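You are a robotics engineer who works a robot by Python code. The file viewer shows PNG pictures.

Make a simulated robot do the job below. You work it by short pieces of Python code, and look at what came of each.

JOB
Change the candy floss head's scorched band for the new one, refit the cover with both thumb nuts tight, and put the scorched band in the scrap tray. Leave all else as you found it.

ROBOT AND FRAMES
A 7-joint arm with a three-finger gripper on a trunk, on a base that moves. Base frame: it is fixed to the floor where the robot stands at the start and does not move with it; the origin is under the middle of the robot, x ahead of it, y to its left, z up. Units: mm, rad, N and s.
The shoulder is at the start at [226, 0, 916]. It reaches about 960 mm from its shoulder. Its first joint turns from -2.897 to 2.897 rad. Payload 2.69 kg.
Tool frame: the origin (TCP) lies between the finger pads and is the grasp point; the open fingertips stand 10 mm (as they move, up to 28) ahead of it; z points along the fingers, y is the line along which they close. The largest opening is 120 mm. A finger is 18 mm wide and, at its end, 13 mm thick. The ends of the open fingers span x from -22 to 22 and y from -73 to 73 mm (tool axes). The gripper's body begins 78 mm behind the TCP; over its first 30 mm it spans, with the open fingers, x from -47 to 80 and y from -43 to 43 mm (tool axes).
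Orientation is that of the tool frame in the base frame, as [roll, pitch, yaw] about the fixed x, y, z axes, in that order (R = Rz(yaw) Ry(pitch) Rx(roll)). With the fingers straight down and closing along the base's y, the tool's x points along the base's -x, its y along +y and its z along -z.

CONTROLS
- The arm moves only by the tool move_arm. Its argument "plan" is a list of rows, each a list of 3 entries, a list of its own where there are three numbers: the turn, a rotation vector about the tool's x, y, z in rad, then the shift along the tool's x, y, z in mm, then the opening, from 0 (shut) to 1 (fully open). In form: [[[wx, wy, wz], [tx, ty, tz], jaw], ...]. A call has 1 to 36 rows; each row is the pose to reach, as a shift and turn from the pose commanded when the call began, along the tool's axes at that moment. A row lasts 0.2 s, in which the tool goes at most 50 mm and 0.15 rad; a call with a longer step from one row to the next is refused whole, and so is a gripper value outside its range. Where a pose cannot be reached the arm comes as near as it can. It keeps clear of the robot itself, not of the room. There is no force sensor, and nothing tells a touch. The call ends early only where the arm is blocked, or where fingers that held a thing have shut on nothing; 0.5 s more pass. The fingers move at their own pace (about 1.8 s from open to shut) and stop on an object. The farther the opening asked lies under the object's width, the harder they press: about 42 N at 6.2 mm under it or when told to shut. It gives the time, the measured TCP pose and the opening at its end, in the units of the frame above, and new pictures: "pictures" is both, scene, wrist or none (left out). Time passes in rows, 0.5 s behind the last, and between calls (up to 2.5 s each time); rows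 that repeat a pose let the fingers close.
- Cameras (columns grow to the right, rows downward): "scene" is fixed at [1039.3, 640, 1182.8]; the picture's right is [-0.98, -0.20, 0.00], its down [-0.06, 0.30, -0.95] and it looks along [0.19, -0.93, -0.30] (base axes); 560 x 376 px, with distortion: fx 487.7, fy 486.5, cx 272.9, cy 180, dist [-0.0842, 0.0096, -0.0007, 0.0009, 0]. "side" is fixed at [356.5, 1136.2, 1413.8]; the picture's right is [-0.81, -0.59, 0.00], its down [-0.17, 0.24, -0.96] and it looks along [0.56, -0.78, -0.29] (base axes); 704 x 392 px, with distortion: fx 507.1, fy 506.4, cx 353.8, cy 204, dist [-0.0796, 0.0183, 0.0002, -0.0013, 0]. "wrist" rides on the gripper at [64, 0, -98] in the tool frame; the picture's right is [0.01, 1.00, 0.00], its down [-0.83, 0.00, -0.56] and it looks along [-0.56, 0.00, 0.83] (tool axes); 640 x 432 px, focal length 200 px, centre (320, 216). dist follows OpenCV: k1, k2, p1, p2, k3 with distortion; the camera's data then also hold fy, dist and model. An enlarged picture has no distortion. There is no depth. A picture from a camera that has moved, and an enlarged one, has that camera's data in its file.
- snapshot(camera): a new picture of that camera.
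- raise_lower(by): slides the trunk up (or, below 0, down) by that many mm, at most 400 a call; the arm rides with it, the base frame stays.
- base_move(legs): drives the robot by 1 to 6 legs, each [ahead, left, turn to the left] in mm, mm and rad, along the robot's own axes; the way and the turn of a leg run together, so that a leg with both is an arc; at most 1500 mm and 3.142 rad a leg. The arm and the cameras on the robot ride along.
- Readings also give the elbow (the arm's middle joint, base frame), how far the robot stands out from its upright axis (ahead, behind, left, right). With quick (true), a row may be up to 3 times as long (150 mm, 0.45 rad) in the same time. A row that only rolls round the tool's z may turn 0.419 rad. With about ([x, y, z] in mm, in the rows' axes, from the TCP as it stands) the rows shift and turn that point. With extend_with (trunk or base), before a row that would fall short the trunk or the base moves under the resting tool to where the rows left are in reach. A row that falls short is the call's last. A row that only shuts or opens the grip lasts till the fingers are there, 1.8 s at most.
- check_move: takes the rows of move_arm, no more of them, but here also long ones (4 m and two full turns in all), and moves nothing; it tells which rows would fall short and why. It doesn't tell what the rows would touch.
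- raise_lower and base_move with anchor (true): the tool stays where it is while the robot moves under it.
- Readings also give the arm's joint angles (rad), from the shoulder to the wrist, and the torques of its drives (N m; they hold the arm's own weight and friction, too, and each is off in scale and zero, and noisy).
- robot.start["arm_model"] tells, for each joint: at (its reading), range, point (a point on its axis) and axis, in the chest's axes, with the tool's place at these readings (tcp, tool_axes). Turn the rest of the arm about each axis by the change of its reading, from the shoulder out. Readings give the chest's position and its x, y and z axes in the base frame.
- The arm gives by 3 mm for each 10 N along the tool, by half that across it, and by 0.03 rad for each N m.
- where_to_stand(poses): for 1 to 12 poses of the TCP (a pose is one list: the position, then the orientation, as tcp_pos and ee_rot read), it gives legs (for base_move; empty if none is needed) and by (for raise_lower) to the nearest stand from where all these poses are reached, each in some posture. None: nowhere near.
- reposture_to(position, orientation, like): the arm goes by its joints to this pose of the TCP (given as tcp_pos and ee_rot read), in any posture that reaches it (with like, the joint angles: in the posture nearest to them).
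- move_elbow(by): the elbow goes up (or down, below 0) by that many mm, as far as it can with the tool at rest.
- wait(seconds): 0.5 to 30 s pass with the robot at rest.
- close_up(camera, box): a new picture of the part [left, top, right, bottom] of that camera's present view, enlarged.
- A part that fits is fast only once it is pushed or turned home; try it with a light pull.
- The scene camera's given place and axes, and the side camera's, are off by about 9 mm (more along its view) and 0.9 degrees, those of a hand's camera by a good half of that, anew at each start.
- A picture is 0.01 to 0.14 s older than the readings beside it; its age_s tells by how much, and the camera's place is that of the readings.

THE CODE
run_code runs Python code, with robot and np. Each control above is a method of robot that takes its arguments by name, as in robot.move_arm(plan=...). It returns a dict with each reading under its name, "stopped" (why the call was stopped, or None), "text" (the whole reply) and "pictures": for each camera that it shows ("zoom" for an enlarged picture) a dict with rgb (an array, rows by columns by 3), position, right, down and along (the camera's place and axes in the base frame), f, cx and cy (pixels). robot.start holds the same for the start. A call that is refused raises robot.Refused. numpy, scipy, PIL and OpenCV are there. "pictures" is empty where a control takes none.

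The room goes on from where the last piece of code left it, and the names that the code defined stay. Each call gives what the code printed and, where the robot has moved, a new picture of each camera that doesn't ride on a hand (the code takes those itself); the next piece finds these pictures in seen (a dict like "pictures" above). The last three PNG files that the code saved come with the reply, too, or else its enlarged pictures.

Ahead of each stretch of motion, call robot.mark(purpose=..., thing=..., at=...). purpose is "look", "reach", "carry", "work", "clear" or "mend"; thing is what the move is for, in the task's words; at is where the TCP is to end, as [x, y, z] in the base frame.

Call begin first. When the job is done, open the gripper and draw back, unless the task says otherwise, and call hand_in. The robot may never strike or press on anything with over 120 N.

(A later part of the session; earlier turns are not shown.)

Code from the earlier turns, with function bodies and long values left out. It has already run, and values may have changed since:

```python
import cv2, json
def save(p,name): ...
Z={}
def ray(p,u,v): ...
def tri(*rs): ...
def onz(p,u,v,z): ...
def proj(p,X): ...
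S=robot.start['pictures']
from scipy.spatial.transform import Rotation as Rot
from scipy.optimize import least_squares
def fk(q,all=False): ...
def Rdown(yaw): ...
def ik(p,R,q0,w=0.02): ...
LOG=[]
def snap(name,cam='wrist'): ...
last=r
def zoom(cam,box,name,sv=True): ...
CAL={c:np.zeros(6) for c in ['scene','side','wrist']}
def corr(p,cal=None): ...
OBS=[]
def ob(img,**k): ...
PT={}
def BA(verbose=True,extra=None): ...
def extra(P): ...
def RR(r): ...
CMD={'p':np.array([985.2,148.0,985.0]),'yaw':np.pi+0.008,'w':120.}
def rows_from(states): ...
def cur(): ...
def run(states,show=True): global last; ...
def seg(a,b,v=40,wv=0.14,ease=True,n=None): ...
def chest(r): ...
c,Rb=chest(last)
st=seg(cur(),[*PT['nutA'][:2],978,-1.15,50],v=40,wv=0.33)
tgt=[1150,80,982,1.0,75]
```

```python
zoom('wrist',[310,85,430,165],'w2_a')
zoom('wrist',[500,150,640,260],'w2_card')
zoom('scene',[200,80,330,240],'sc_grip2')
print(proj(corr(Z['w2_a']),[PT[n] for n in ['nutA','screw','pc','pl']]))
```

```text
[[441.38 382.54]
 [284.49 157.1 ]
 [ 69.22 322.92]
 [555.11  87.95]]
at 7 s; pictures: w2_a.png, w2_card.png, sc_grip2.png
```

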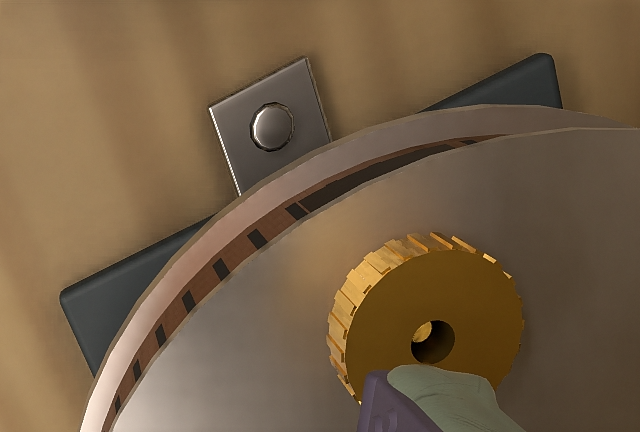

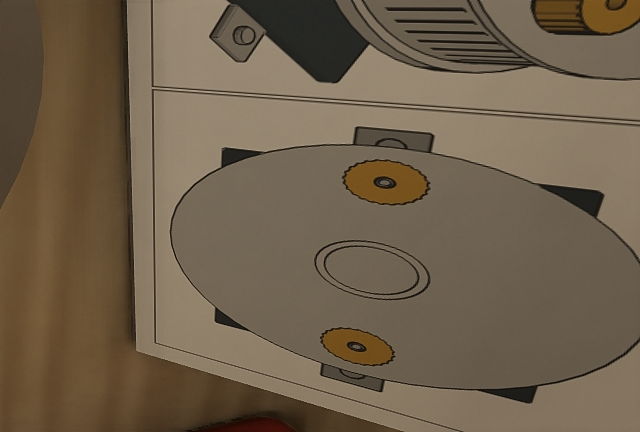

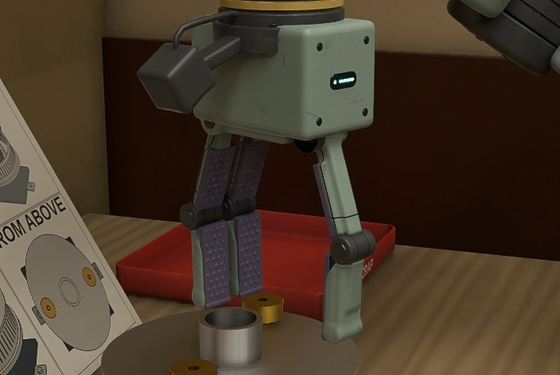

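```python
ob('w2_a',nutA=(433,341.5),screw=(272.5,128),pc=(59,294),pl=(551,51))
ob('sc_grip2',T6=(320,46),T5=(366,39),T8=(318.5,121),T7=(364.5,111))
def BA(verbose=True,extra=None,only=None):
    names=sorted({o[1] for o in OBS}); cams=list(CAL)
    key=lambda i: tuple(Z[i]['tcp']) if 'tcp' in Z[i] else None
    stops=sorted({key(i) for i,n,_ in OBS if (n[0]=='T')!=(Z[i]['cam']=='wrist')})
    for n in names:
        if n not in PT:
            PT[n]=np.array([0,0,-90.]) if n[0]=='T' else tri(*[ray(corr(Z[i]),*uv) for i,m,uv in OBS if m==n])[0]
    N=18+3*len(names)
    def un(x): return {c:x[6*i:6*i+6] for i,c in enumerate(cams)},{n:x[18+3*i:21+3*i] for i,n in enumerate(names)},{s:x[N+6*i:N+6*i+6] for i,s in enumerate(stops)}
    def f(x):
        cal,P,D=un(x); res=[]; C={i:corr(Z[i],cal) for i in {o[0] for o in OBS}}
        for i,n,uv in OBS:
            p=C[i]; X=P[n]
            if n[0]=='T':
                d=D[key(i)]; v=p['R']@X; X=p['tcp']+d[:3]+v+np.cross(d[3:],v)
            elif p['cam']=='wrist':
                d=D[key(i)]; X=X-d[:3]-np.cross(d[3:],X-p['position'])
            d=(X-p['position'])@p['along']; s=np.hypot(1.0*d/p['f'],0.5 if n in('pc','pl','pr','tcorner','cardbl','cardtr','screw') else 0.1)
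            res+=list((proj(p,X)[0]-uv)*d/p['f']/s)
        for c in cams:
            k=0.55 if c=='wrist' else 1
            res+=list(cal[c]/(k*np.array([5,5,8,.01,.01,.01])))
        for s in stops: res+=list(D[s]/[.7,.7,.7,.002,.002,.002])
        for n in names:
            if n[0]=='T': res+=list((P[n]-[0,0,-90])/100)
        if extra: res+=list(extra(P))
        return np.array(res)
    x0=np.r_[np.concatenate([CAL[c] for c in cams]),np.concatenate([PT[n] for n in names]),np.zeros(6*len(stops))]
    s=least_squares(f,x0,x_scale='jac',loss='soft_l1',f_scale=2.0)
    cal,P,D=un(s.x); CAL.update(cal); PT.update(P); globals()['DS']=D
    sd=np.sqrt(np.diag(np.linalg.pinv(s.jac.T@s.jac))); sc,sp,_=un(sd)
    if verbose:
        for c in cams: print(c,CAL[c][:3],np.degrees(CAL[c][3:]),'sd',sc[c][:3],np.degrees(sc[c][3:]))
        for n in names:
            if only is None or n in only: print(n,PT[n],sp[n])
        for k in stops: print(' stop',np.array(k),D[k][:3],D[k][3:]*1000)
        rr=s.fun[:2*len(OBS)].reshape(-1,2)
        print('rms',np.sqrt((rr**2).mean()),[(o[0],o[1],e.round(1)) for o,e in zip(OBS,rr) if np.abs(e).max()>2.2])
def extra2(P):
    m=np.array([1,-1,1])
    return extra(P)+[v for a,b in [('T1','T5'),('T2','T6'),('T3','T7'),('T4','T8')] for v in (P[a]*m-P[b])/.2]
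BA(extra=extra2)
for p,rr in [(robot.start['pictures']['wrist'],robot.start),(Z['w2'],last)]:
    R=RR(rr); print(R.T@(p['position']-rr['tcp_pos']),(R.T@np.stack([p['right'],p['down'],p['along']],1)).T.round(4).tolist())
```

```text
scene [ 1.45  1.32 -9.53] [ 0.34  0.94 -0.11] sd [2.77 2.82 2.05] [0.18 0.26 0.17]
side [ 0.97  0.62 -1.23] [ 0.11 -0.9  -0.54] sd [3.43 3.34 2.65] [0.14 0.15 0.16]
wrist [0.67 2.68 4.25] [ 0.04  0.06 -0.02] sd [1.23 1.91 2.83] [0.18 0.23 0.24]
T1 [ -17.14   41.66 -127.82] [0.35 1.22 3.07]
T2 [  16.98   41.7  -127.81] [0.35 1.24 3.07]
T3 [-17.06  41.63 -91.73] [0.35 1.21 3.11]
T4 [ 17.09  41.61 -91.83] [0.35 1.22 3.1 ]
T5 [ -17.13  -41.65 -127.83] [0.4  1.23 3.08]
T6 [  16.96  -41.72 -127.8 ] [0.39 1.25 3.07]
T7 [-17.06 -41.63 -91.75] [0.4  1.22 3.11]
T8 [ 17.1  -41.6  -91.81] [0.39 1.23 3.1 ]
cardbl [1377.55  165.2   801.89] [4.01 4.37 4.85]
cardtr [1486.97 -252.34 1064.92] [6.85 9.84 4.23]
nutA [1206.31   60.16  911.21] [1.02 1.08 3.44]
nutB [1190.98  -59.27  911.23] [1.38 1.72 3.47]
pc [1148.27   76.59  806.11] [0.93 0.98 3.59]
pl [1266.01   61.94  806.26] [1.34 1.38 3.61]
pr [1130.88  -60.89  805.98] [1.47 2.23 3.64]
screw [1208.86   81.41  806.28] [1.11 1.14 3.62]
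tcorner [ 912.05 -511.24  800.1 ] [3.07 7.08 4.76]
tube [1198.66    0.3   919.75] [1.15 1.32 3.43]
 stop [486.6 304.2 985.5] [0.06 0.02 0.01] [-0.01  0.27  0.03]
 stop [985.1 148.9 984.4] [ 0.12  0.14 -0.12] [-0.08  0.64  0.2 ]
 stop [1150.1   80.5  981. ] [-0.12 -0.23  0.12] [-0.49  0.27 -0.16]
rms 0.4392921460642936 []
[ 64.9   -0.68 -98.4 ] [[0.0056, 1.0, 0.0002], [-0.8304, 0.0047, -0.5572], [-0.5572, 0.003, 0.8304]]
[ 63.43  -0.7  -99.73] [[0.0036, 1.0, 0.0009], [-0.8302, 0.0035, -0.5574], [-0.5573, 0.0012, 0.8302]]
at 7 s; pictures: none, as the robot has not moved
```

```python
r=run(seg(cur(),[1206.3,60.2,962,-1.55,44],v=40,wv=0.148))
snap('w3')
zoom('scene',[185,175,295,260],'sc3')
zoom('wrist',[250,100,390,230],'w3_a')
print(proj(corr(Z['w3_a']),[PT[n] for n in ['nutA','tube']]))
```

```text
t 11.2 cmd [1206.3    60.2   962.     -1.55   44.  ] err [-0.5  0.  -2.5] rot mrad [ 1.  4. -2.] w 44.9 
   q [0.384, 2.096, -1.415, 1.398, -1.063, 1.791, 2.672] tau [0.15, 25.05, 7.65, -2.33, 0.18, 0.14, -0.26]
[[317.75 245.88]
 [370.14 -61.91]]
at 11 s; pictures: scene, side, w3.png, sc3.png, w3_a.png
```

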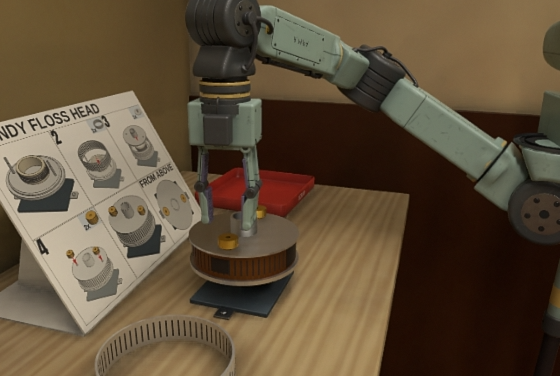

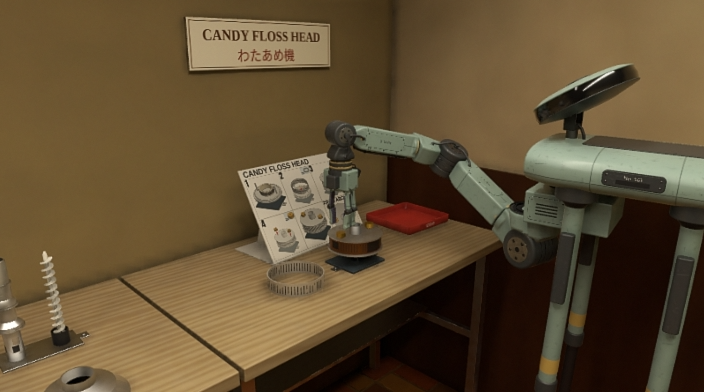

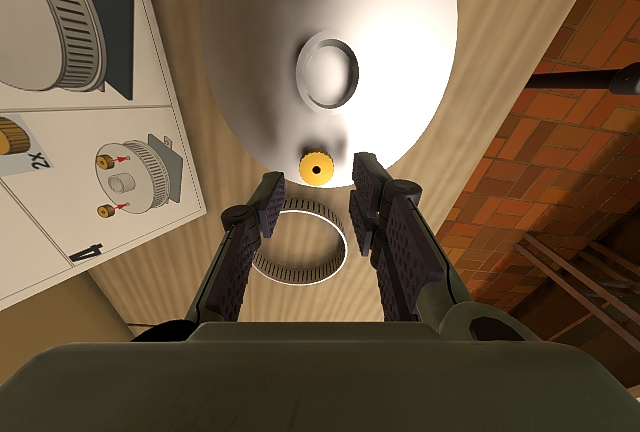

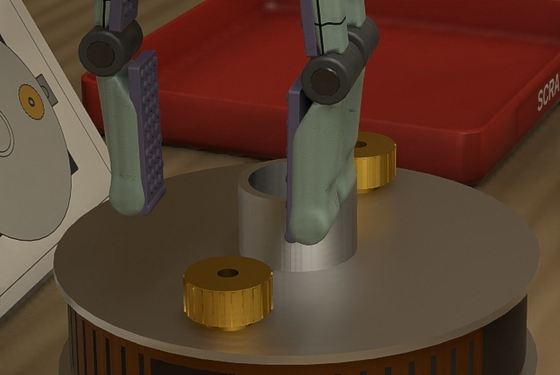

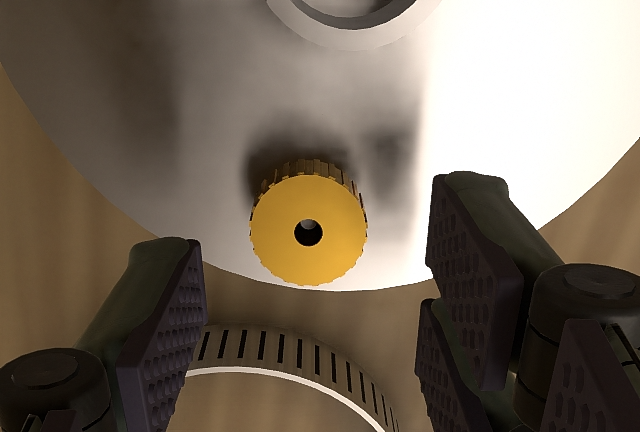

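```python
zoom('wrist',[260,25,400,120],'w3_t')
zoom('wrist',[230,190,380,290],'w3_band')
zoom('side',[310,165,400,255],'s3')
ob('w3_a',nutA=(308,232.5)); ob('sc3',nutA=(228,272.5))
BA(extra=extra2,only=['nutA','nutB','tube','tcorner'])
def onplane(p,u,v,X0,n):
    o,d=ray(p,u,v); n=np.array(n,float); return o+d*((np.array(X0)-o)@n)/(d@n)
p=corr(Z['sc3'])
print('single tip',onplane(p,146,214,[0,60.2+8,0],[0,1,0]),'double tip',onplane(p,287,241,[0,60.2+21,0],[0,1,0]))
yA=PT['nutA'][1]
print('nut l,r',onplane(p,183,274,[0,yA,0],[0,1,0]),onplane(p,273,272,[0,yA,0],[0,1,0]))
print('nut front top,bottom',onplane(p,226,290,[0,yA+13.5,0],[0,1,0]),onplane(p,227,326,[0,yA+13.5,0],[0,1,0]),'collar',onplane(p,229,332,[0,yA+6,0],[0,1,0]))
```

```text
scene [ 1.47  1.65 -9.59] [ 0.33  0.9  -0.07] sd [2.76 2.85 2.04] [0.18 0.25 0.16]
side [ 0.45  0.78 -1.43] [ 0.09 -0.87 -0.52] sd [3.16 3.33 2.65] [0.14 0.14 0.15]
wrist [1.9  3.23 4.52] [ 0.08 -0.1   0.24] sd [0.93 1.87 2.85] [0.17 0.21 0.21]
nutA [1207.32   58.48  910.02] [0.61 0.64 3.41]
nutB [1191.91  -61.05  910.02] [1.14 1.44 3.44]
tcorner [ 912.45 -514.06  798.28] [2.92 6.96 4.67]
tube [1199.63   -1.49  918.52] [0.85 0.96 3.42]
 stop [486.6 304.2 985.5] [-0.02  0.03 -0.04] [-0.03  0.2   0.06]
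 stop [985.1 148.9 984.4] [ 0.14 -0.31 -0.23] [-0.57  1.23 -0.92]
 stop [1150.1   80.5  981. ] [ 0.21 -0.18  0.15] [-0.45  0.    0.11]
 stop [1205.8   60.2  959.5] [-0.27  0.39  0.14] [0.53 0.32 0.12]
rms 0.4467462218655027 []
single tip [1230.02   68.2   931.92] double tip [1182.3    81.2   932.49]
nut l,r [1221.86   58.48  908.37] [1192.77   58.48  911.61]
nut front top,bottom [1204.1    71.98  910.55] [1204.05   71.98  898.49] collar [1205.64   64.48  892.79]
at 11 s; pictures: w3_t.png, w3_band.png, s3.png
```

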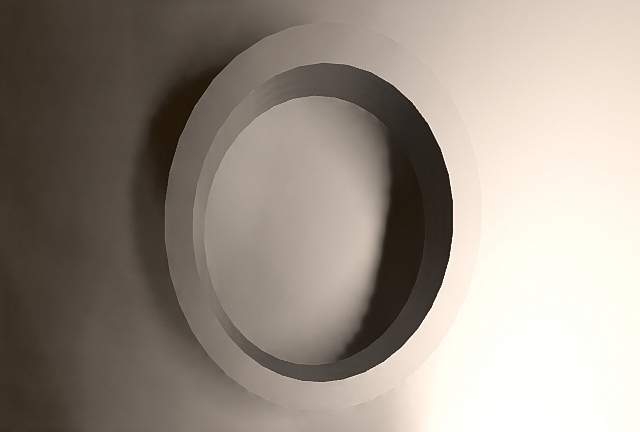

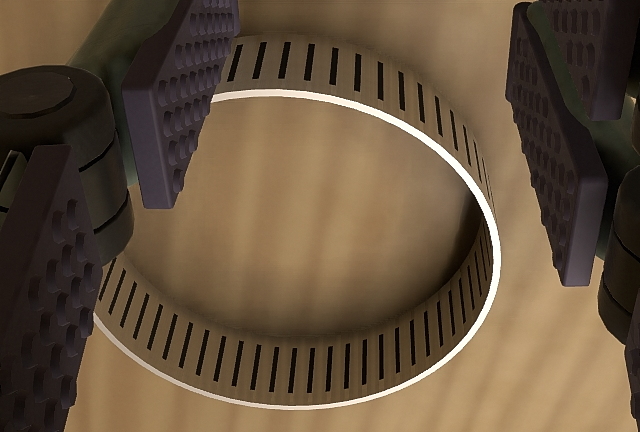

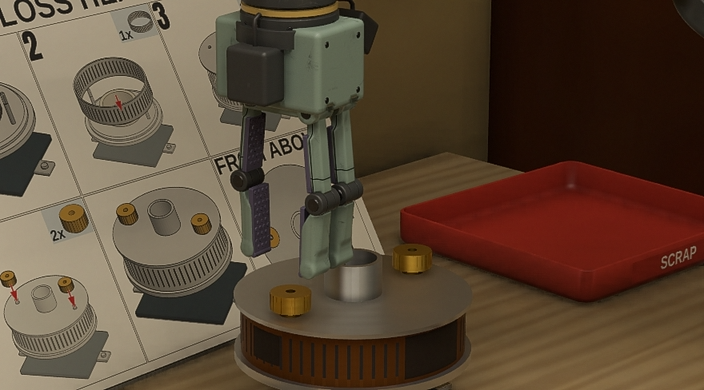

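```python
def circfit(P):
    P=np.array(P)[:,:2]; A=np.c_[2*P,np.ones(len(P))]; s=np.linalg.lstsq(A,(P**2).sum(1),rcond=None)[0]
    r=np.sqrt(s[2]+s[0]**2+s[1]**2); return s[:2],r,np.std(np.linalg.norm(P-s[:2],axis=1))
p=corr(Z['w3_t'])
print('tube inner',circfit([onz(p,*uv,918.5) for uv in [(193,222),(453,220),(325,63),(321,381)]]),'outer',circfit([onz(p,*uv,918.5) for uv in [(164,216),(482,214),(326,22),(320,410)]]))
r=run(seg(cur(),[1207.9,58.3,927,-1.55,44],v=12))
zoom('scene',[185,190,280,255],'sc4')
zoom('wrist',[260,130,380,240],'w4_a')
zoom('side',[310,195,400,255],'s4')
```

```text
tube inner (array([1200.02,   -1.4 ]), np.float64(16.373867649368766), np.float64(0.0028572654186140353)) outer (array([1200.04,   -1.39]), np.float64(19.957567538447048), np.float64(0.03542801882575501))
t 12.4 cmd [1207.9    58.3   927.     -1.55   44.  ] err [ 1.8  0.3 -0.3] rot mrad [-0.  3.  1.] w 44.9 
   q [0.407, 2.056, -1.445, 1.463, -1.091, 1.733, 2.684] tau [0.88, 24.3, 8.08, -2.1, 0.01, 0.05, -0.23]
at 12 s; pictures: scene, side, sc4.png, w4_a.png, s4.png
```

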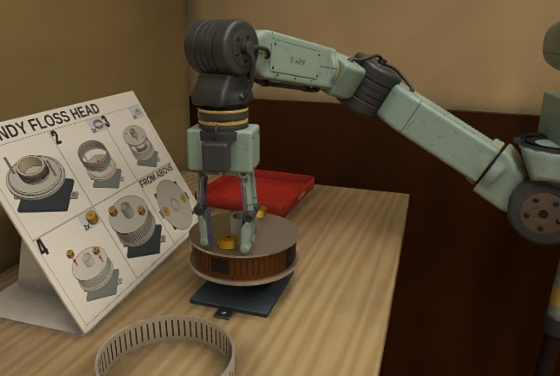

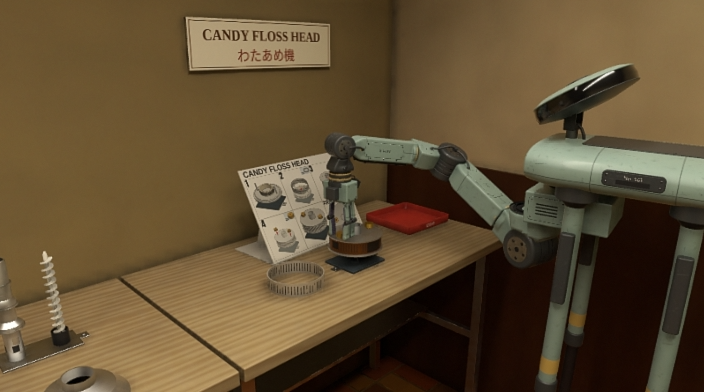

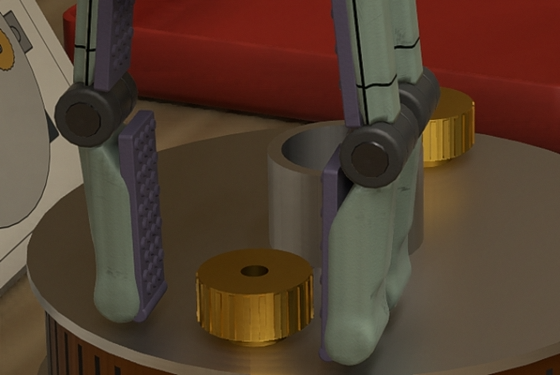

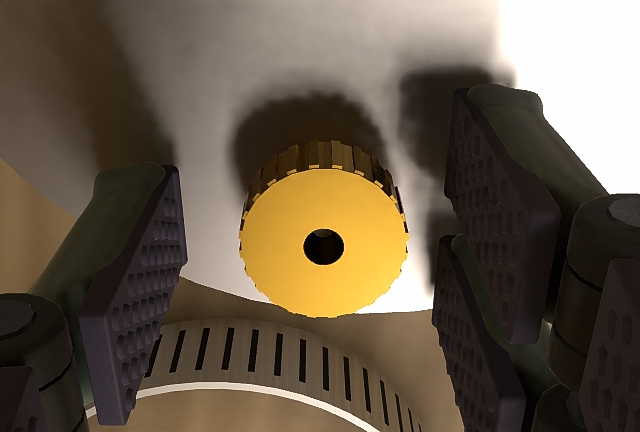

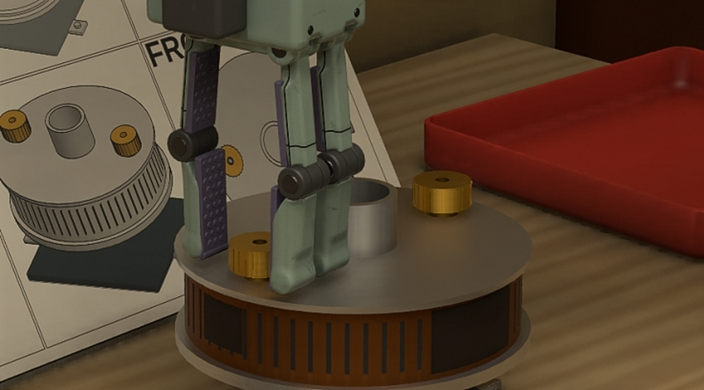

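```python
ob('w4_a',nutA=(324,247)); ob('sc4',nutA=(255,271))
ob('w3_t',tube=tuple(proj(corr(Z['w3_t']),[1200.03,-1.4,918.5])[0]))
BA(extra=extra2,only=['nutA','nutB','tube','tcorner'])
ws=[Z[k] for k in ['w1_head','w2_a','w3_a','w4_a']]
MP=[w['R'].T@(w['position']-w['tcp']) for w in ws]; print(np.array(MP))
MR=Rot.from_matrix([w['R'].T@np.stack([w['right'],w['down'],w['along']],1) for w in ws]); print((MR*MR.mean().inv()).as_rotvec()*1000)
MP=np.mean(MP,0); MR=MR.mean().as_matrix()
def toolcam(p):
    q=dict(p); q['position']=MP.copy(); q['right'],q['down'],q['along']=MR.T; return corr(q)
t=toolcam(Z['w4_a']); print(t['position'])
for uv in [(178,168),(187,262),(456,90),(445,192),(440,238),(433,322)]: print(uv,onz(t,*uv,27.5))
print('nut in tool',onz(t,324,247,16.7))
p=corr(Z['sc4'])
print('single tip',onplane(p,141,322,[0,58.5+8,0],[0,1,0]),'double tip',onplane(p,322,358,[0,58.5+21,0],[0,1,0]))
def fkp(r):
    c,Rb=chest(r); a,b=fk(np.array(r['joint angles'])); return c+Rb@a
for cm,rr in LOG: print(np.array(rr['tcp_pos'])-cm[:3],fkp(rr)-cm[:3],rr['chest position'])
```

```text
scene [ 1.58  1.75 -9.41] [ 0.31  0.9  -0.07] sd [2.52 2.84 1.99] [0.16 0.23 0.15]
side [ 0.74  0.79 -1.17] [ 0.08 -0.88 -0.52] sd [3.01 3.27 2.63] [0.13 0.13 0.14]
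wrist [1.46 3.26 4.36] [ 0.11 -0.04  0.21] sd [0.84 1.84 2.78] [0.16 0.2  0.2 ]
nutA [1207.11   58.7   909.79] [0.55 0.54 3.29]
nutB [1191.73  -60.6   909.81] [0.93 1.11 3.33]
tcorner [ 912.44 -513.4   798.08] [2.65 6.47 4.55]
tube [1199.5    -1.08  918.35] [0.65 0.69 3.34]
 stop [486.6 304.2 985.5] [ 0.01  0.03 -0.03] [-0.03  0.23  0.05]
 stop [985.1 148.9 984.4] [ 0.11 -0.18 -0.31] [-0.24  1.36 -0.44]
 stop [1150.1   80.5  981. ] [ 0.1  -0.18  0.04] [-0.48  0.15  0.04]
 stop [1205.8   60.2  959.5] [-0.72  0.41  0.41] [0.7  0.76 0.11]
 stop [1209.7   58.6  926.7] [ 0.53 -0.13 -0.08] [-0.16 -0.47 -0.24]
rms 0.4427687364492059 []
[[  64.7     0.12 -100.36]
 [  63.43   -0.7   -99.73]
 [  63.84   -1.34 -100.97]
 [  64.01    0.56 -100.4 ]]
[[ 0.06  1.74 -1.03]
 [ 1.09 -1.1   1.77]
 [ 0.24  0.29 -0.54]
 [-1.39 -0.92 -0.2 ]]
[ 58.87   1.15 -98.56]
(178, 168) [  9.18 -22.5   27.5 ]
(187, 262) [ -8.72 -22.63  27.5 ]
(456, 90) [22.3  23.11 27.5 ]
(445, 192) [ 4.9  22.92 27.5 ]
(440, 238) [-3.85 22.82 27.5 ]
(433, 322) [-21.58  23.03  27.5 ]
nut in tool [-0.13  2.1  16.7 ]
single tip [1233.27   66.5   897.63] double tip [1185.45   79.5   898.91]
[ 0.1  0.5 -1. ] [-0.79  1.   -0.65] [627.1, -158.0, 917.2]
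[-0.5  0.  -2.5] [-1.28  1.57 -0.36] [627.0, -158.0, 916.5]
[ 1.8  0.3 -0.3] [ 0.8   0.4  -0.37] [627.1, -158.0, 916.5]
at 12 s; pictures: none, as the robot has not moved
```

```python
robot.mark(purpose='work',thing='first thumb nut (unscrew)',at=[1206.7,58.6,927])
a=np.array([1206.7,58.6,927,-1.55,18.])
st=[np.r_[a[:4],36],a]
b=a.copy(); b[3]=1.3
st+=seg(a,b,wv=0.38)
r=run(st)
zoom('scene',[185,190,280,255],'sc5')
zoom('wrist',[260,130,380,240],'w5_a')
zoom('side',[310,195,400,255],'s5')
```

```text
t 15.5 cmd [1206.7   58.6  927.     1.3   18. ] err [1.2 0.2 0.6] rot mrad [-8.  3.  1.] w 24.9 
   q [0.37, 1.899, -1.278, 1.471, -1.258, 1.887, -0.096] tau [-0.48, 24.5, 8.29, -0.97, -0.62, -0.71, -0.25]
at 15 s; pictures: scene, side, sc5.png, w5_a.png, s5.png
```

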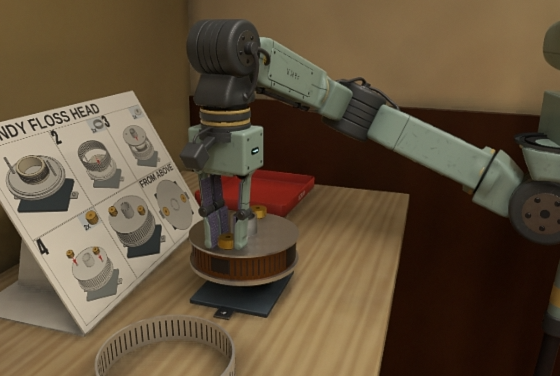

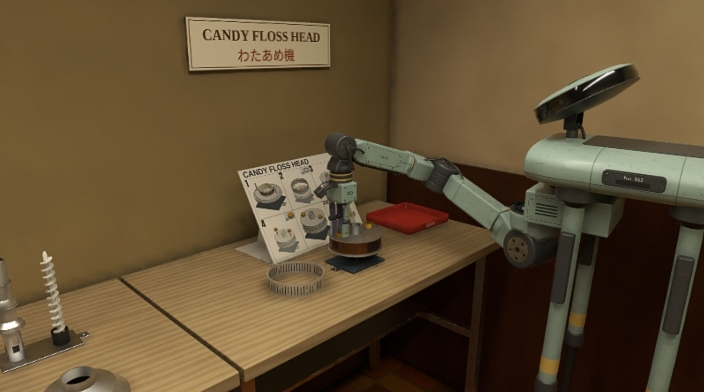

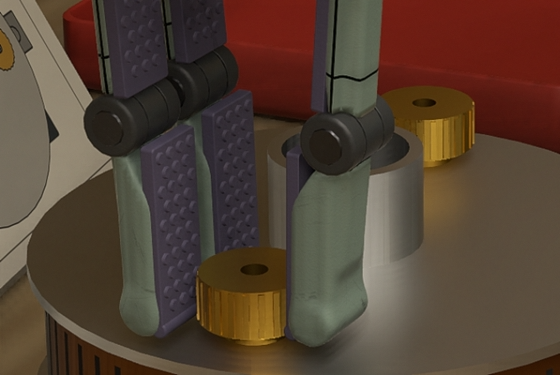

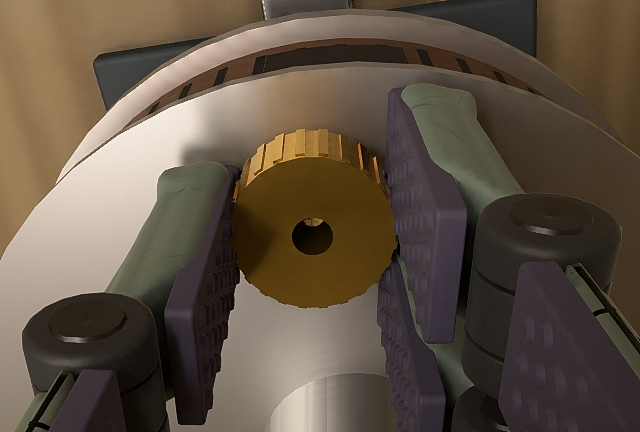

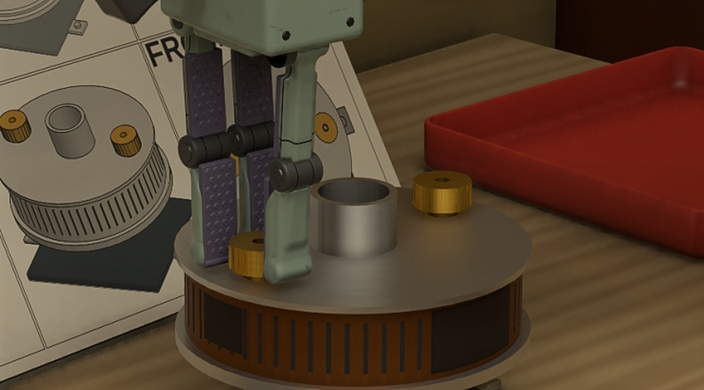

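```python
def hole(p,uv,rx=22,ry=14):
    im=p['rgb'][...,0].astype(float); u,v=int(round(uv[0])),int(round(uv[1]))
    w=im[v-ry:v+ry+1,u-rx:u+rx+1]; bg=np.median(np.r_[w[0],w[-1],w[:,0],w[:,-1]])
    m=np.clip((0.88*bg-w)/(0.15*bg),0,1)
    n,l=cv2.connectedComponents((m>0).astype(np.uint8)); k=np.argmax([m[l==i].sum() for i in range(n)]); m=m*(l==k)
    yy,xx=np.mgrid[v-ry:v+ry+1,u-rx:u+rx+1]
    return np.array([(m*xx).sum(),(m*yy).sum()])/m.sum(),m.sum()
def twist(a,yaw,dz=0.,wv=0.40):
    a=np.array(a,float); s=np.sign(yaw-a[3]); b=a.copy(); b[3]+=s*0.145; b[2]+=dz
    n=int(np.ceil(abs(yaw-b[3])/wv+0.5)); wt=np.ones(n); wt[-1]=.5
    c=b.copy(); c[3]=yaw
    return [b]+[b+(c-b)*t for t in np.cumsum(wt)/wt.sum()]
def nutz(name,xy,z0):
    p=corr(Z[name]); uv,ar=hole(p,proj(p,[*xy,z0])[0]); return onplane(p,*uv,[0,xy[1],0],[0,1,0]),uv,round(ar)
r=run(twist(cur(),4.02,dz=2.2))
zoom('scene',[185,190,280,255],'sc6')
zoom('wrist',[260,130,380,240],'w6_a')
zoom('side',[310,195,400,255],'s6')
for k in ['sc4','sc5']: print(nutz(k,PT['nutA'][:2],910))
```

```text
t 17.4 cmd [1206.7    58.6   929.2     4.02   18.  ] err [ 2.2  2.2 -2.4] rot mrad [ 3. -0.  3.] w 25.1 
   q [0.36, 1.873, -1.248, 1.468, -1.286, 1.906, -2.808] tau [0.91, 27.0, 9.4, -1.21, -0.58, 0.23, -0.26]
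(array([1207.28,   58.7 ,  909.86]), array([254.04, 270.55]), 267)
(array([1207.34,   58.7 ,  910.23]), array([253.76, 269.08]), 262)
at 17 s; pictures: scene, side, sc6.png, w6_a.png, s6.png
```

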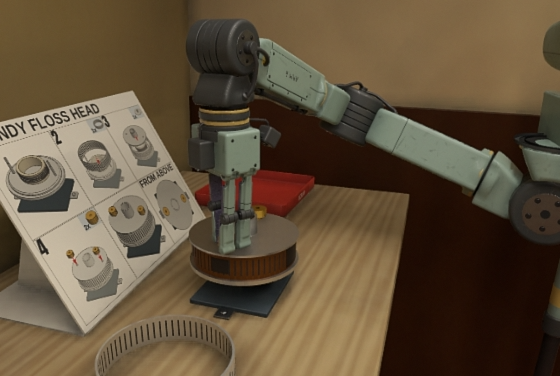

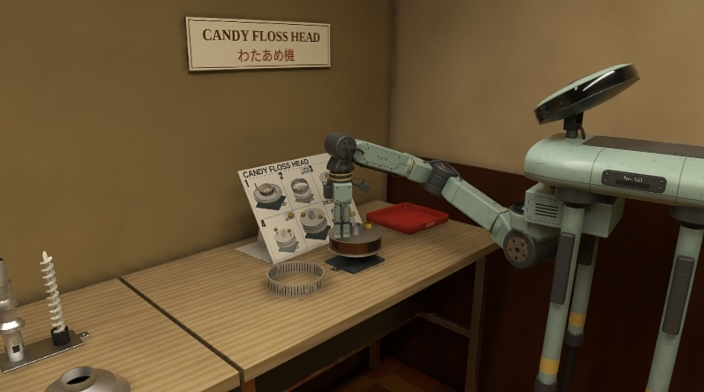

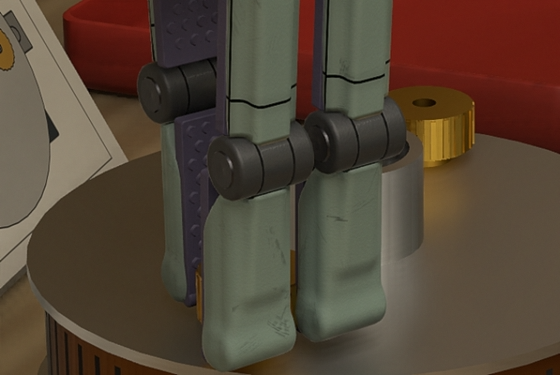

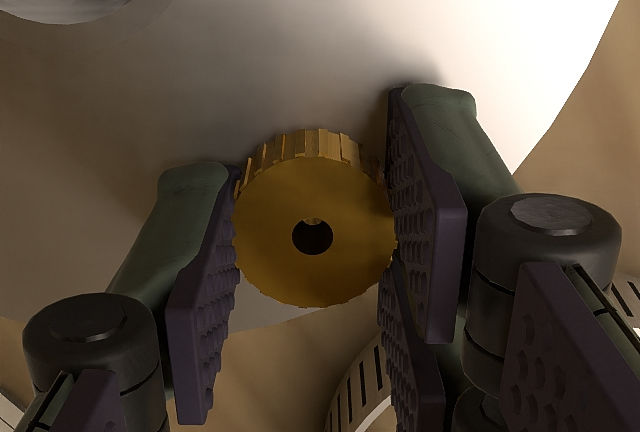

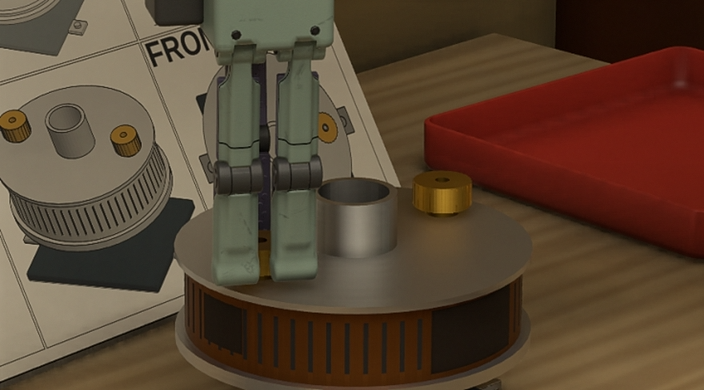

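```python
def roll(a,yaw,wv=0.41):
    b=np.array(a,float); b[3]=yaw; return seg(a,b,wv=wv)
TA=5.57
a=np.array([1206.7,59.0,927.6,4.02,35.])
r=run([a]+roll(a,-1.70))
zoom('scene',[185,190,280,255],'sc7'); zoom('wrist',[260,130,380,240],'w7_a')
print(nutz('sc7',PT['nutA'][:2],910))
```

```text
t 21.1 cmd [1206.7   59.   927.6   -1.7   35. ] err [ 2.6  1.5 -1.5] rot mrad [-0. -4.  2.] w 35.2 
   q [0.405, 2.056, -1.44, 1.471, -1.098, 1.733, 2.843] tau [0.22, 24.04, 8.33, -1.95, 0.01, 0.12, -0.28]
(array([1207.28,   58.7 ,  910.66]), array([253.95, 267.44]), 269)
at 21 s; pictures: scene, side, sc7.png, w7_a.png
```

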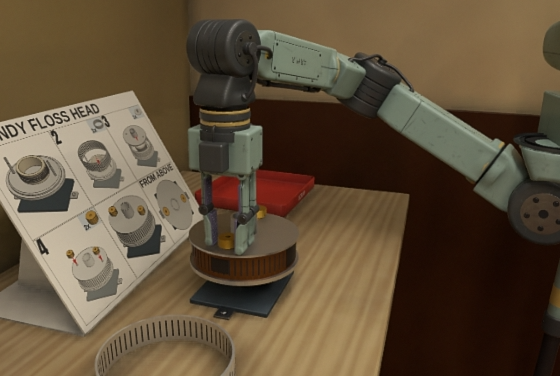

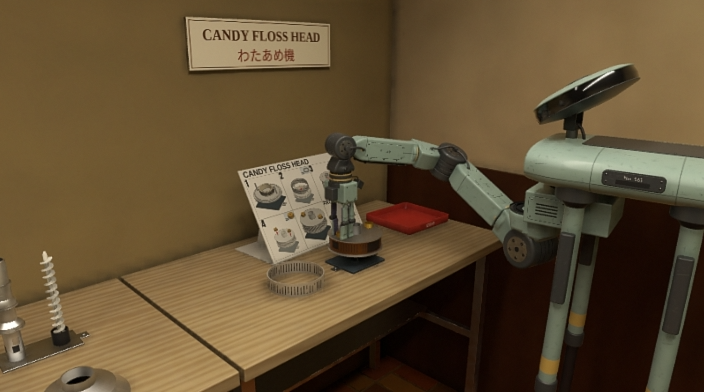

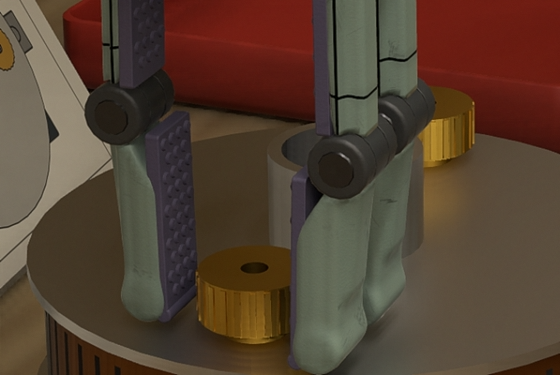

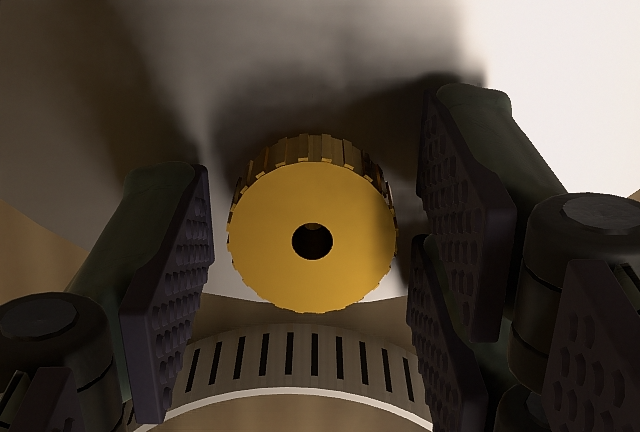

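```python
t=toolcam(Z['w7_a']); print('nut in tool',onz(t,312.5,241.5,15.5))
a=cur(); a[4]=18
r=run([a]+twist(a,4.05,dz=2.8)); TA+=5.75
zoom('scene',[185,190,280,255],'sc8'); zoom('wrist',[260,130,380,240],'w8_a'); zoom('side',[310,195,400,255],'s8')
```

```text
nut in tool [ 1.47  0.23 15.5 ]
t 25.5 cmd [1206.7    59.    930.4     4.05   18.  ] err [ 2.1  0.8 -2.2] rot mrad [-0. -3. -3.] w 25.1 
   q [0.358, 1.862, -1.237, 1.473, -1.3, 1.918, -2.829] tau [-0.84, 28.74, 10.84, -0.52, 0.89, 0.1, -0.25]
at 25 s; pictures: scene, side, sc8.png, w8_a.png, s8.png
```

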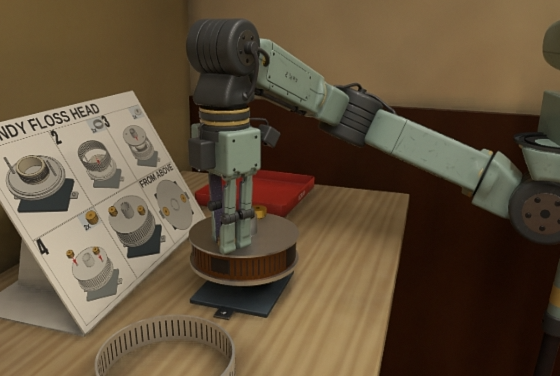

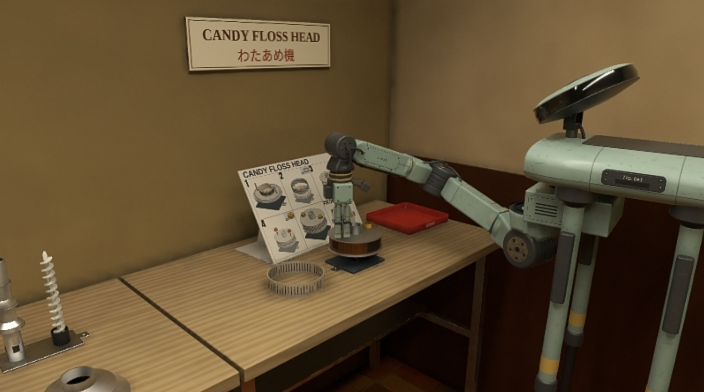

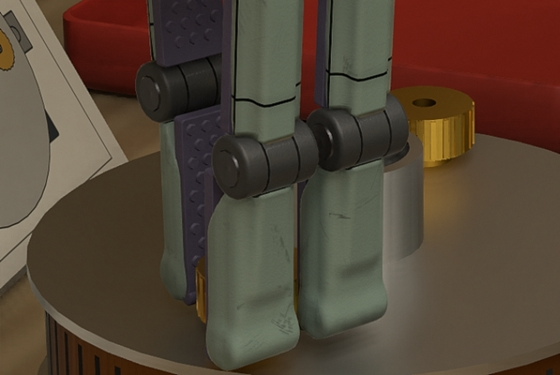

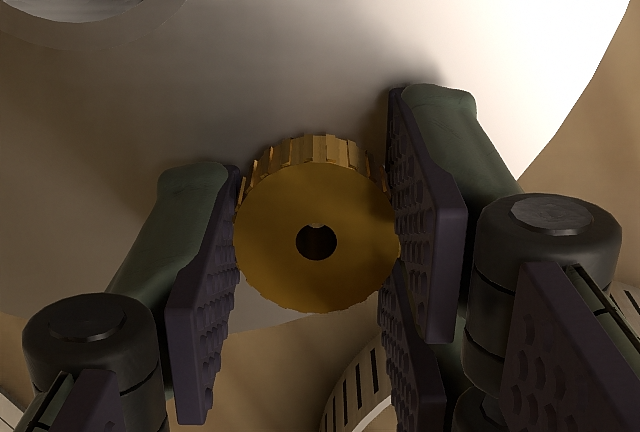

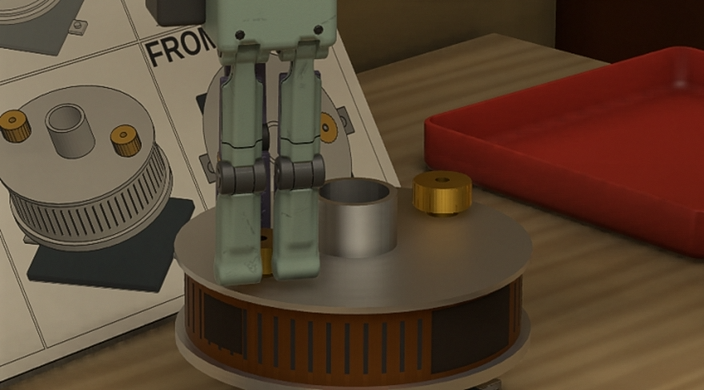

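```python
def unscrew_cycle(x,y,z,y0,y1,dz=2.8):
    a=np.array([x,y,z,CMD['yaw'],35.]); st=[a]+roll(a,y0)
    b=st[-1].copy(); b[4]=18
    st+=[b]+twist(b,y1,dz=dz)
    return run(st)
r=unscrew_cycle(1206.8,58.6,928.5,-1.70,4.05); TA+=5.75
zoom('scene',[185,190,280,255],'sc9'); zoom('wrist',[260,130,380,240],'w9_a'); zoom('side',[310,195,400,255],'s9')
```

```text
t 33.7 cmd [1206.8    58.6   931.3     4.05   18.  ] err [ 0.6  0.5 -2.9] rot mrad [-1. -1.  0.] w 25.1 
   q [0.353, 1.852, -1.22, 1.47, -1.311, 1.936, -2.829] tau [-1.03, 30.06, 10.35, -0.36, 0.84, 0.06, -0.3]
at 34 s; pictures: scene, side, sc9.png, w9_a.png, s9.png
```

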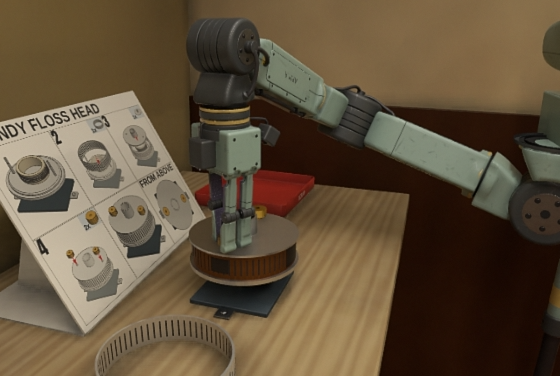

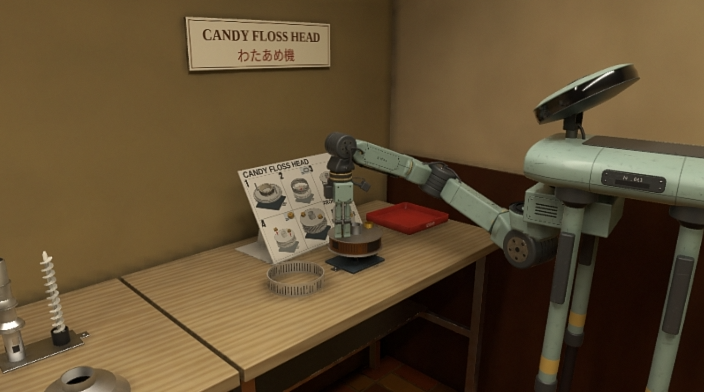

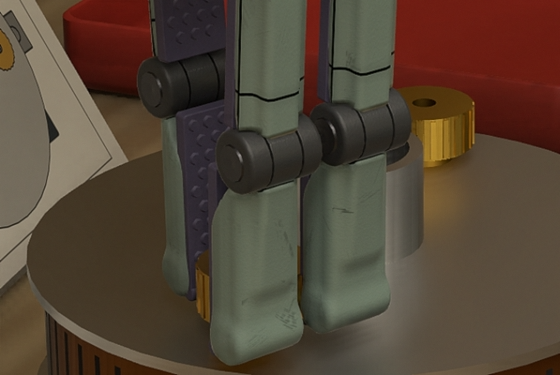

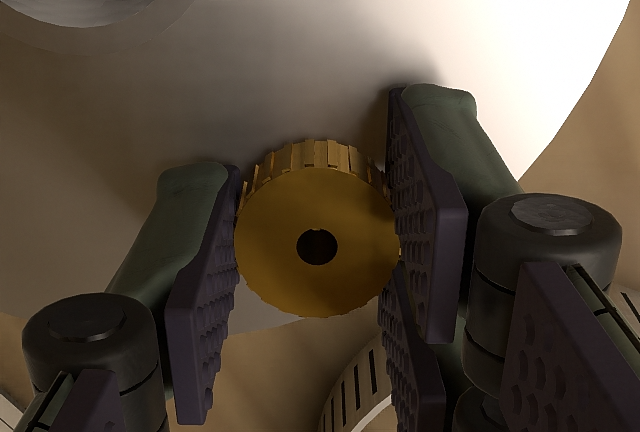

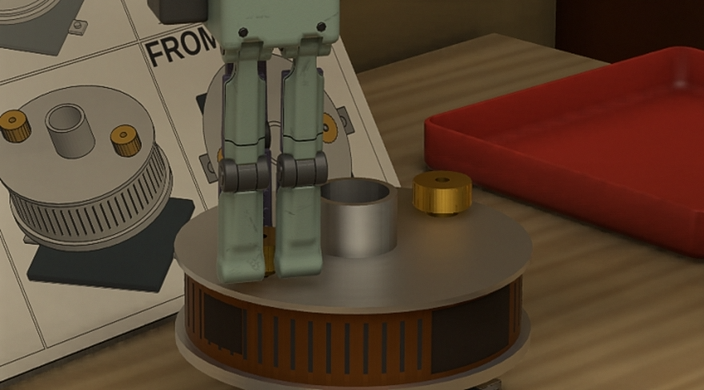

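```python
r=unscrew_cycle(1206.8,58.8,929.6,-1.70,4.05); TA+=5.75
zoom('scene',[185,190,280,255],'sc10'); zoom('wrist',[260,130,380,240],'w10_a'); zoom('side',[310,195,400,255],'s10')
```

```text
t 41.9 cmd [1206.8    58.8   932.4     4.05   18.  ] err [ 1.5  0.3 -2.6] rot mrad [ 0.  0. -1.] w 25.1 
   q [0.363, 1.883, -1.251, 1.466, -1.278, 1.906, -2.836] tau [0.5, 28.9, 10.81, -1.29, -0.51, -0.17, -0.26]
at 42 s; pictures: scene, side, sc10.png, w10_a.png, s10.png
```

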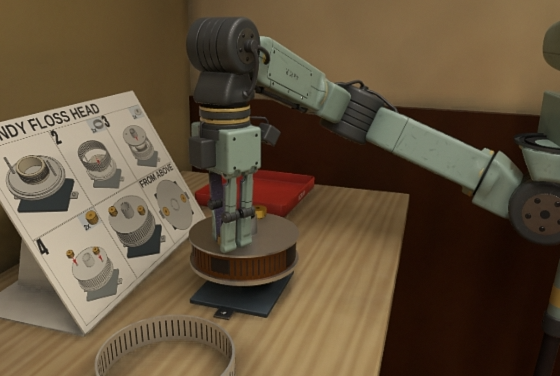

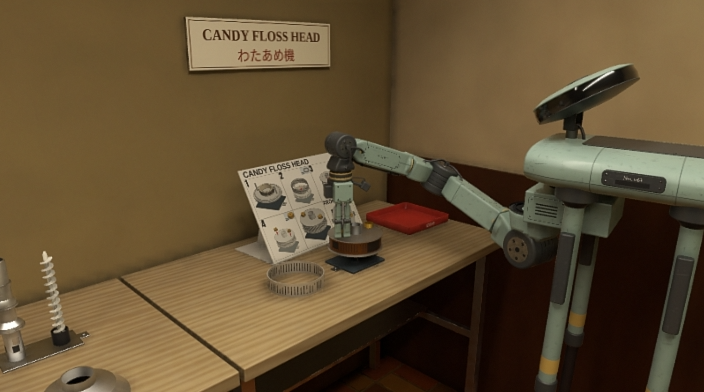

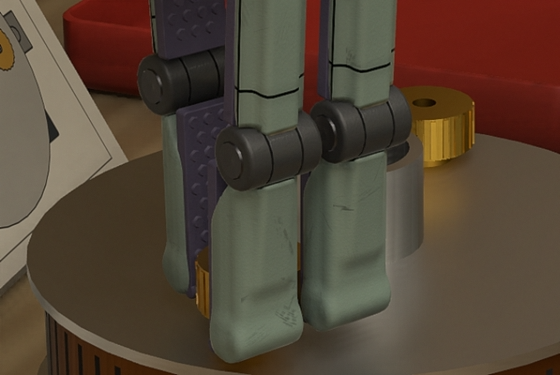

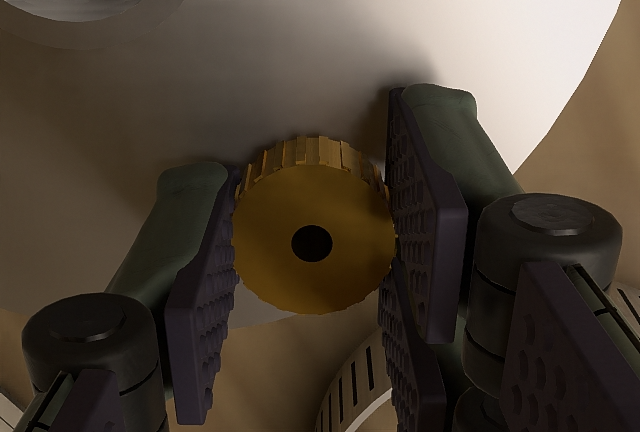

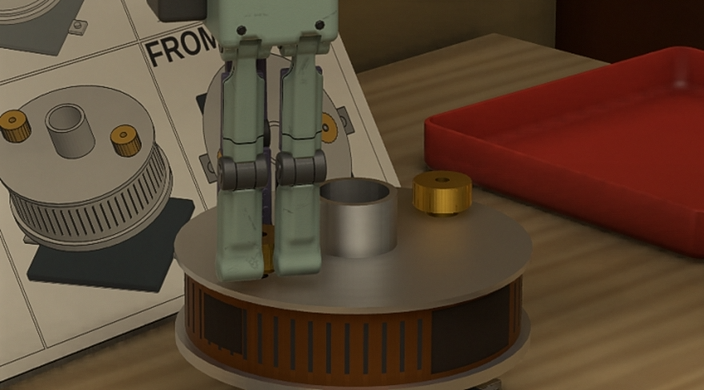

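```python
r=unscrew_cycle(1206.8,58.8,930.4,-1.70,4.05); TA+=5.75
zoom('scene',[185,190,280,255],'sc11'); zoom('wrist',[260,130,380,240],'w11_a'); zoom('side',[310,195,400,255],'s11')
```

```text
t 50.0 cmd [1206.8    58.8   933.2     4.05   18.  ] err [ 1.3  1.  -1.3] rot mrad [ 0. -5.  4.] w 25.1 
   q [0.354, 1.866, -1.229, 1.464, -1.3, 1.927, -2.836] tau [0.48, 25.94, 8.89, 0.17, 0.82, 0.42, -0.22]
at 50 s; pictures: scene, side, sc11.png, w11_a.png, s11.png
```

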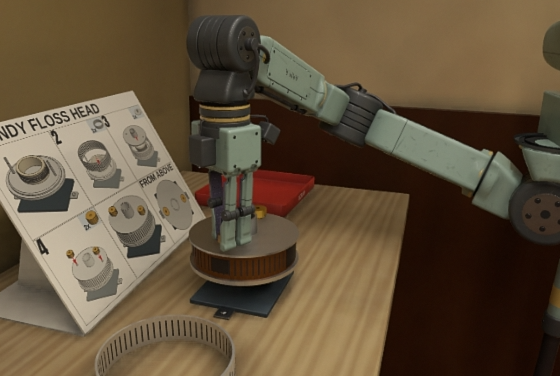

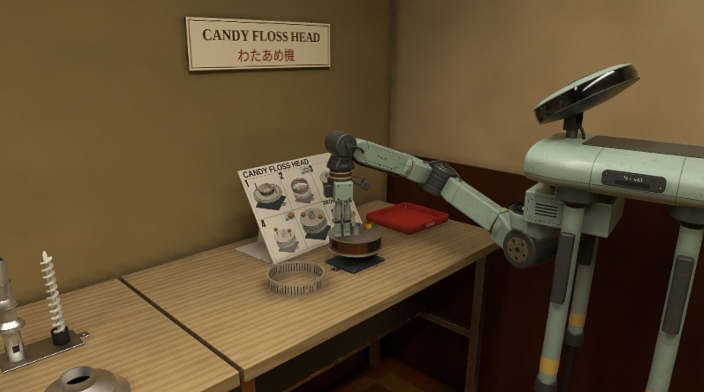

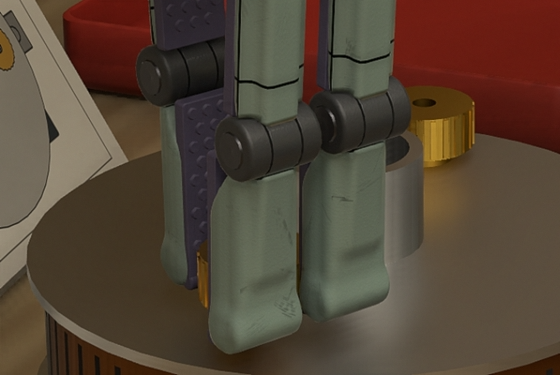

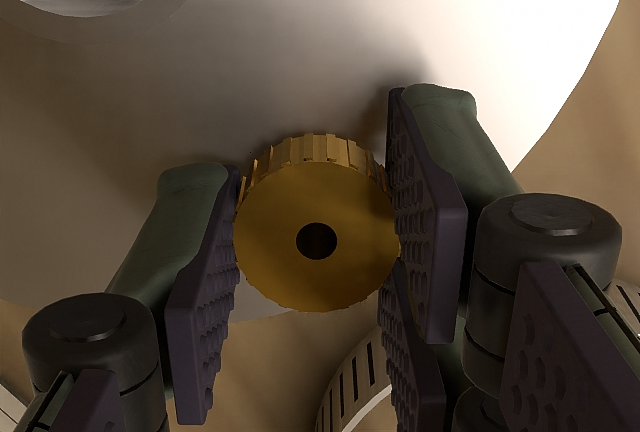

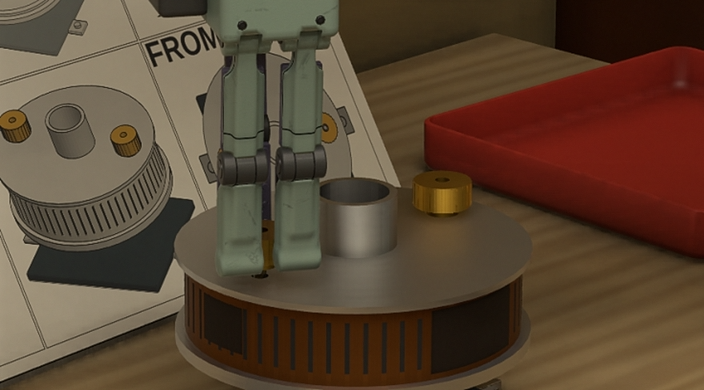

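```python
robot.mark(purpose='carry',thing='first thumb nut',at=[1058,75,833])
a=cur(); a[2]+=5
r=run([a])
if r['joint torques'][1]<28:
    b=a.copy(); b[2]+=9
    c=b.copy(); c[:4]=[1195,61,962,3.6]
    d=np.array([1058,75,925,2.3,18]); e=np.array([1058,75,852,1.45,18.])
    from scipy.interpolate import PchipInterpolator
    def path(ws,v=40,wv=0.146,ease=True):
        ws=np.array(ws,float); d=np.diff(ws,axis=0)
        L=np.r_[0,np.cumsum(np.maximum(np.maximum(np.linalg.norm(d[:,:3],axis=1)/v,np.abs(d[:,3])/wv),0.3))]
        f=PchipInterpolator(L,ws); n=int(np.ceil(L[-1]))
        while True:
            wt=np.ones(n)
            if ease and n>2: wt[0]=wt[-1]=0.5
            s=f(L[-1]*np.cumsum(wt)/wt.sum()); dd=np.diff(np.r_[ws[:1],s],axis=0)
            if np.linalg.norm(dd[:,:3],axis=1).max()<min(49,v*1.25) and np.abs(dd[:,3]).max()<0.149: return list(s)
            n+=1
    st=[b]+path([b,c,[1120,72,958,2.9,18],[1066,75,915,2.2,18],e])
    print(np.array(st))
    r=run(st)
    zoom('scene',[185,190,280,255],'sc12',False)
    uv=proj(corr(dict(S['scene'],cam='scene')),[1058,75,815])[0]; print(uv)
    zoom('scene',[uv[0]-47,uv[1]-32,uv[0]+47,uv[1]+32],'sc12n'); snap('w12'); save(Z['sc12'],'sc12.png')
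```

```text
t 50.7 cmd [1206.8    58.8   938.2     4.05   18.  ] err [ 1.7  0.7 -0.9] rot mrad [-2. -2.  0.] w 25.1 
   q [0.349, 1.874, -1.225, 1.449, -1.293, 1.937, -2.838] tau [0.23, 27.17, 8.59, -0.71, 0.12, 0.18, -0.22]
[[1206.8    58.8   947.2     4.05   18.  ]
 [1206.38   58.92  950.66    3.98   18.  ]
 [1203.41   59.49  956.98    3.83   18.  ]
 [1198.51   60.37  961.17    3.69   18.  ]
 [1192.12   61.51  961.97    3.54   18.  ]
 [1179.67   63.64  961.63    3.4    18.  ]
 [1162.53   66.43  960.95    3.26   18.  ]
 [1143.79   69.23  959.95    3.11   18.  ]
 [1126.57   71.39  958.67    2.97   18.  ]
 [1112.78   72.52  956.43    2.82   18.  ]
 [1098.75   73.41  950.08    2.68   18.  ]
 [1085.34   74.17  940.57    2.53   18.  ]
 [1074.24   74.71  929.45    2.39   18.  ]
 [1067.13   74.98  918.23    2.24   18.  ]
 [1064.19   75.    907.72    2.1    18.  ]
 [1061.9    75.    896.56    1.96   18.  ]
 [1060.07   75.    884.65    1.81   18.  ]
 [1058.78   75.    872.07    1.67   18.  ]
 [1058.09   75.    858.84    1.52   18.  ]
 [1058.     75.    852.      1.45   18.  ]]
t 55.1 cmd [1058.     75.    852.      1.45   18.  ] err [ 1.5  2.1 -2.8] rot mrad [-3.  2.  6.] w 25.1 
   q [0.487, 1.913, -1.309, 2.03, -1.147, 1.642, 0.157] tau [0.88, 19.33, 8.74, -1.82, 0.01, 0.03, -0.28]
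[333.43 314.89]
at 55 s; pictures: scene, side, sc12n.png, w12.png, sc12.png
```

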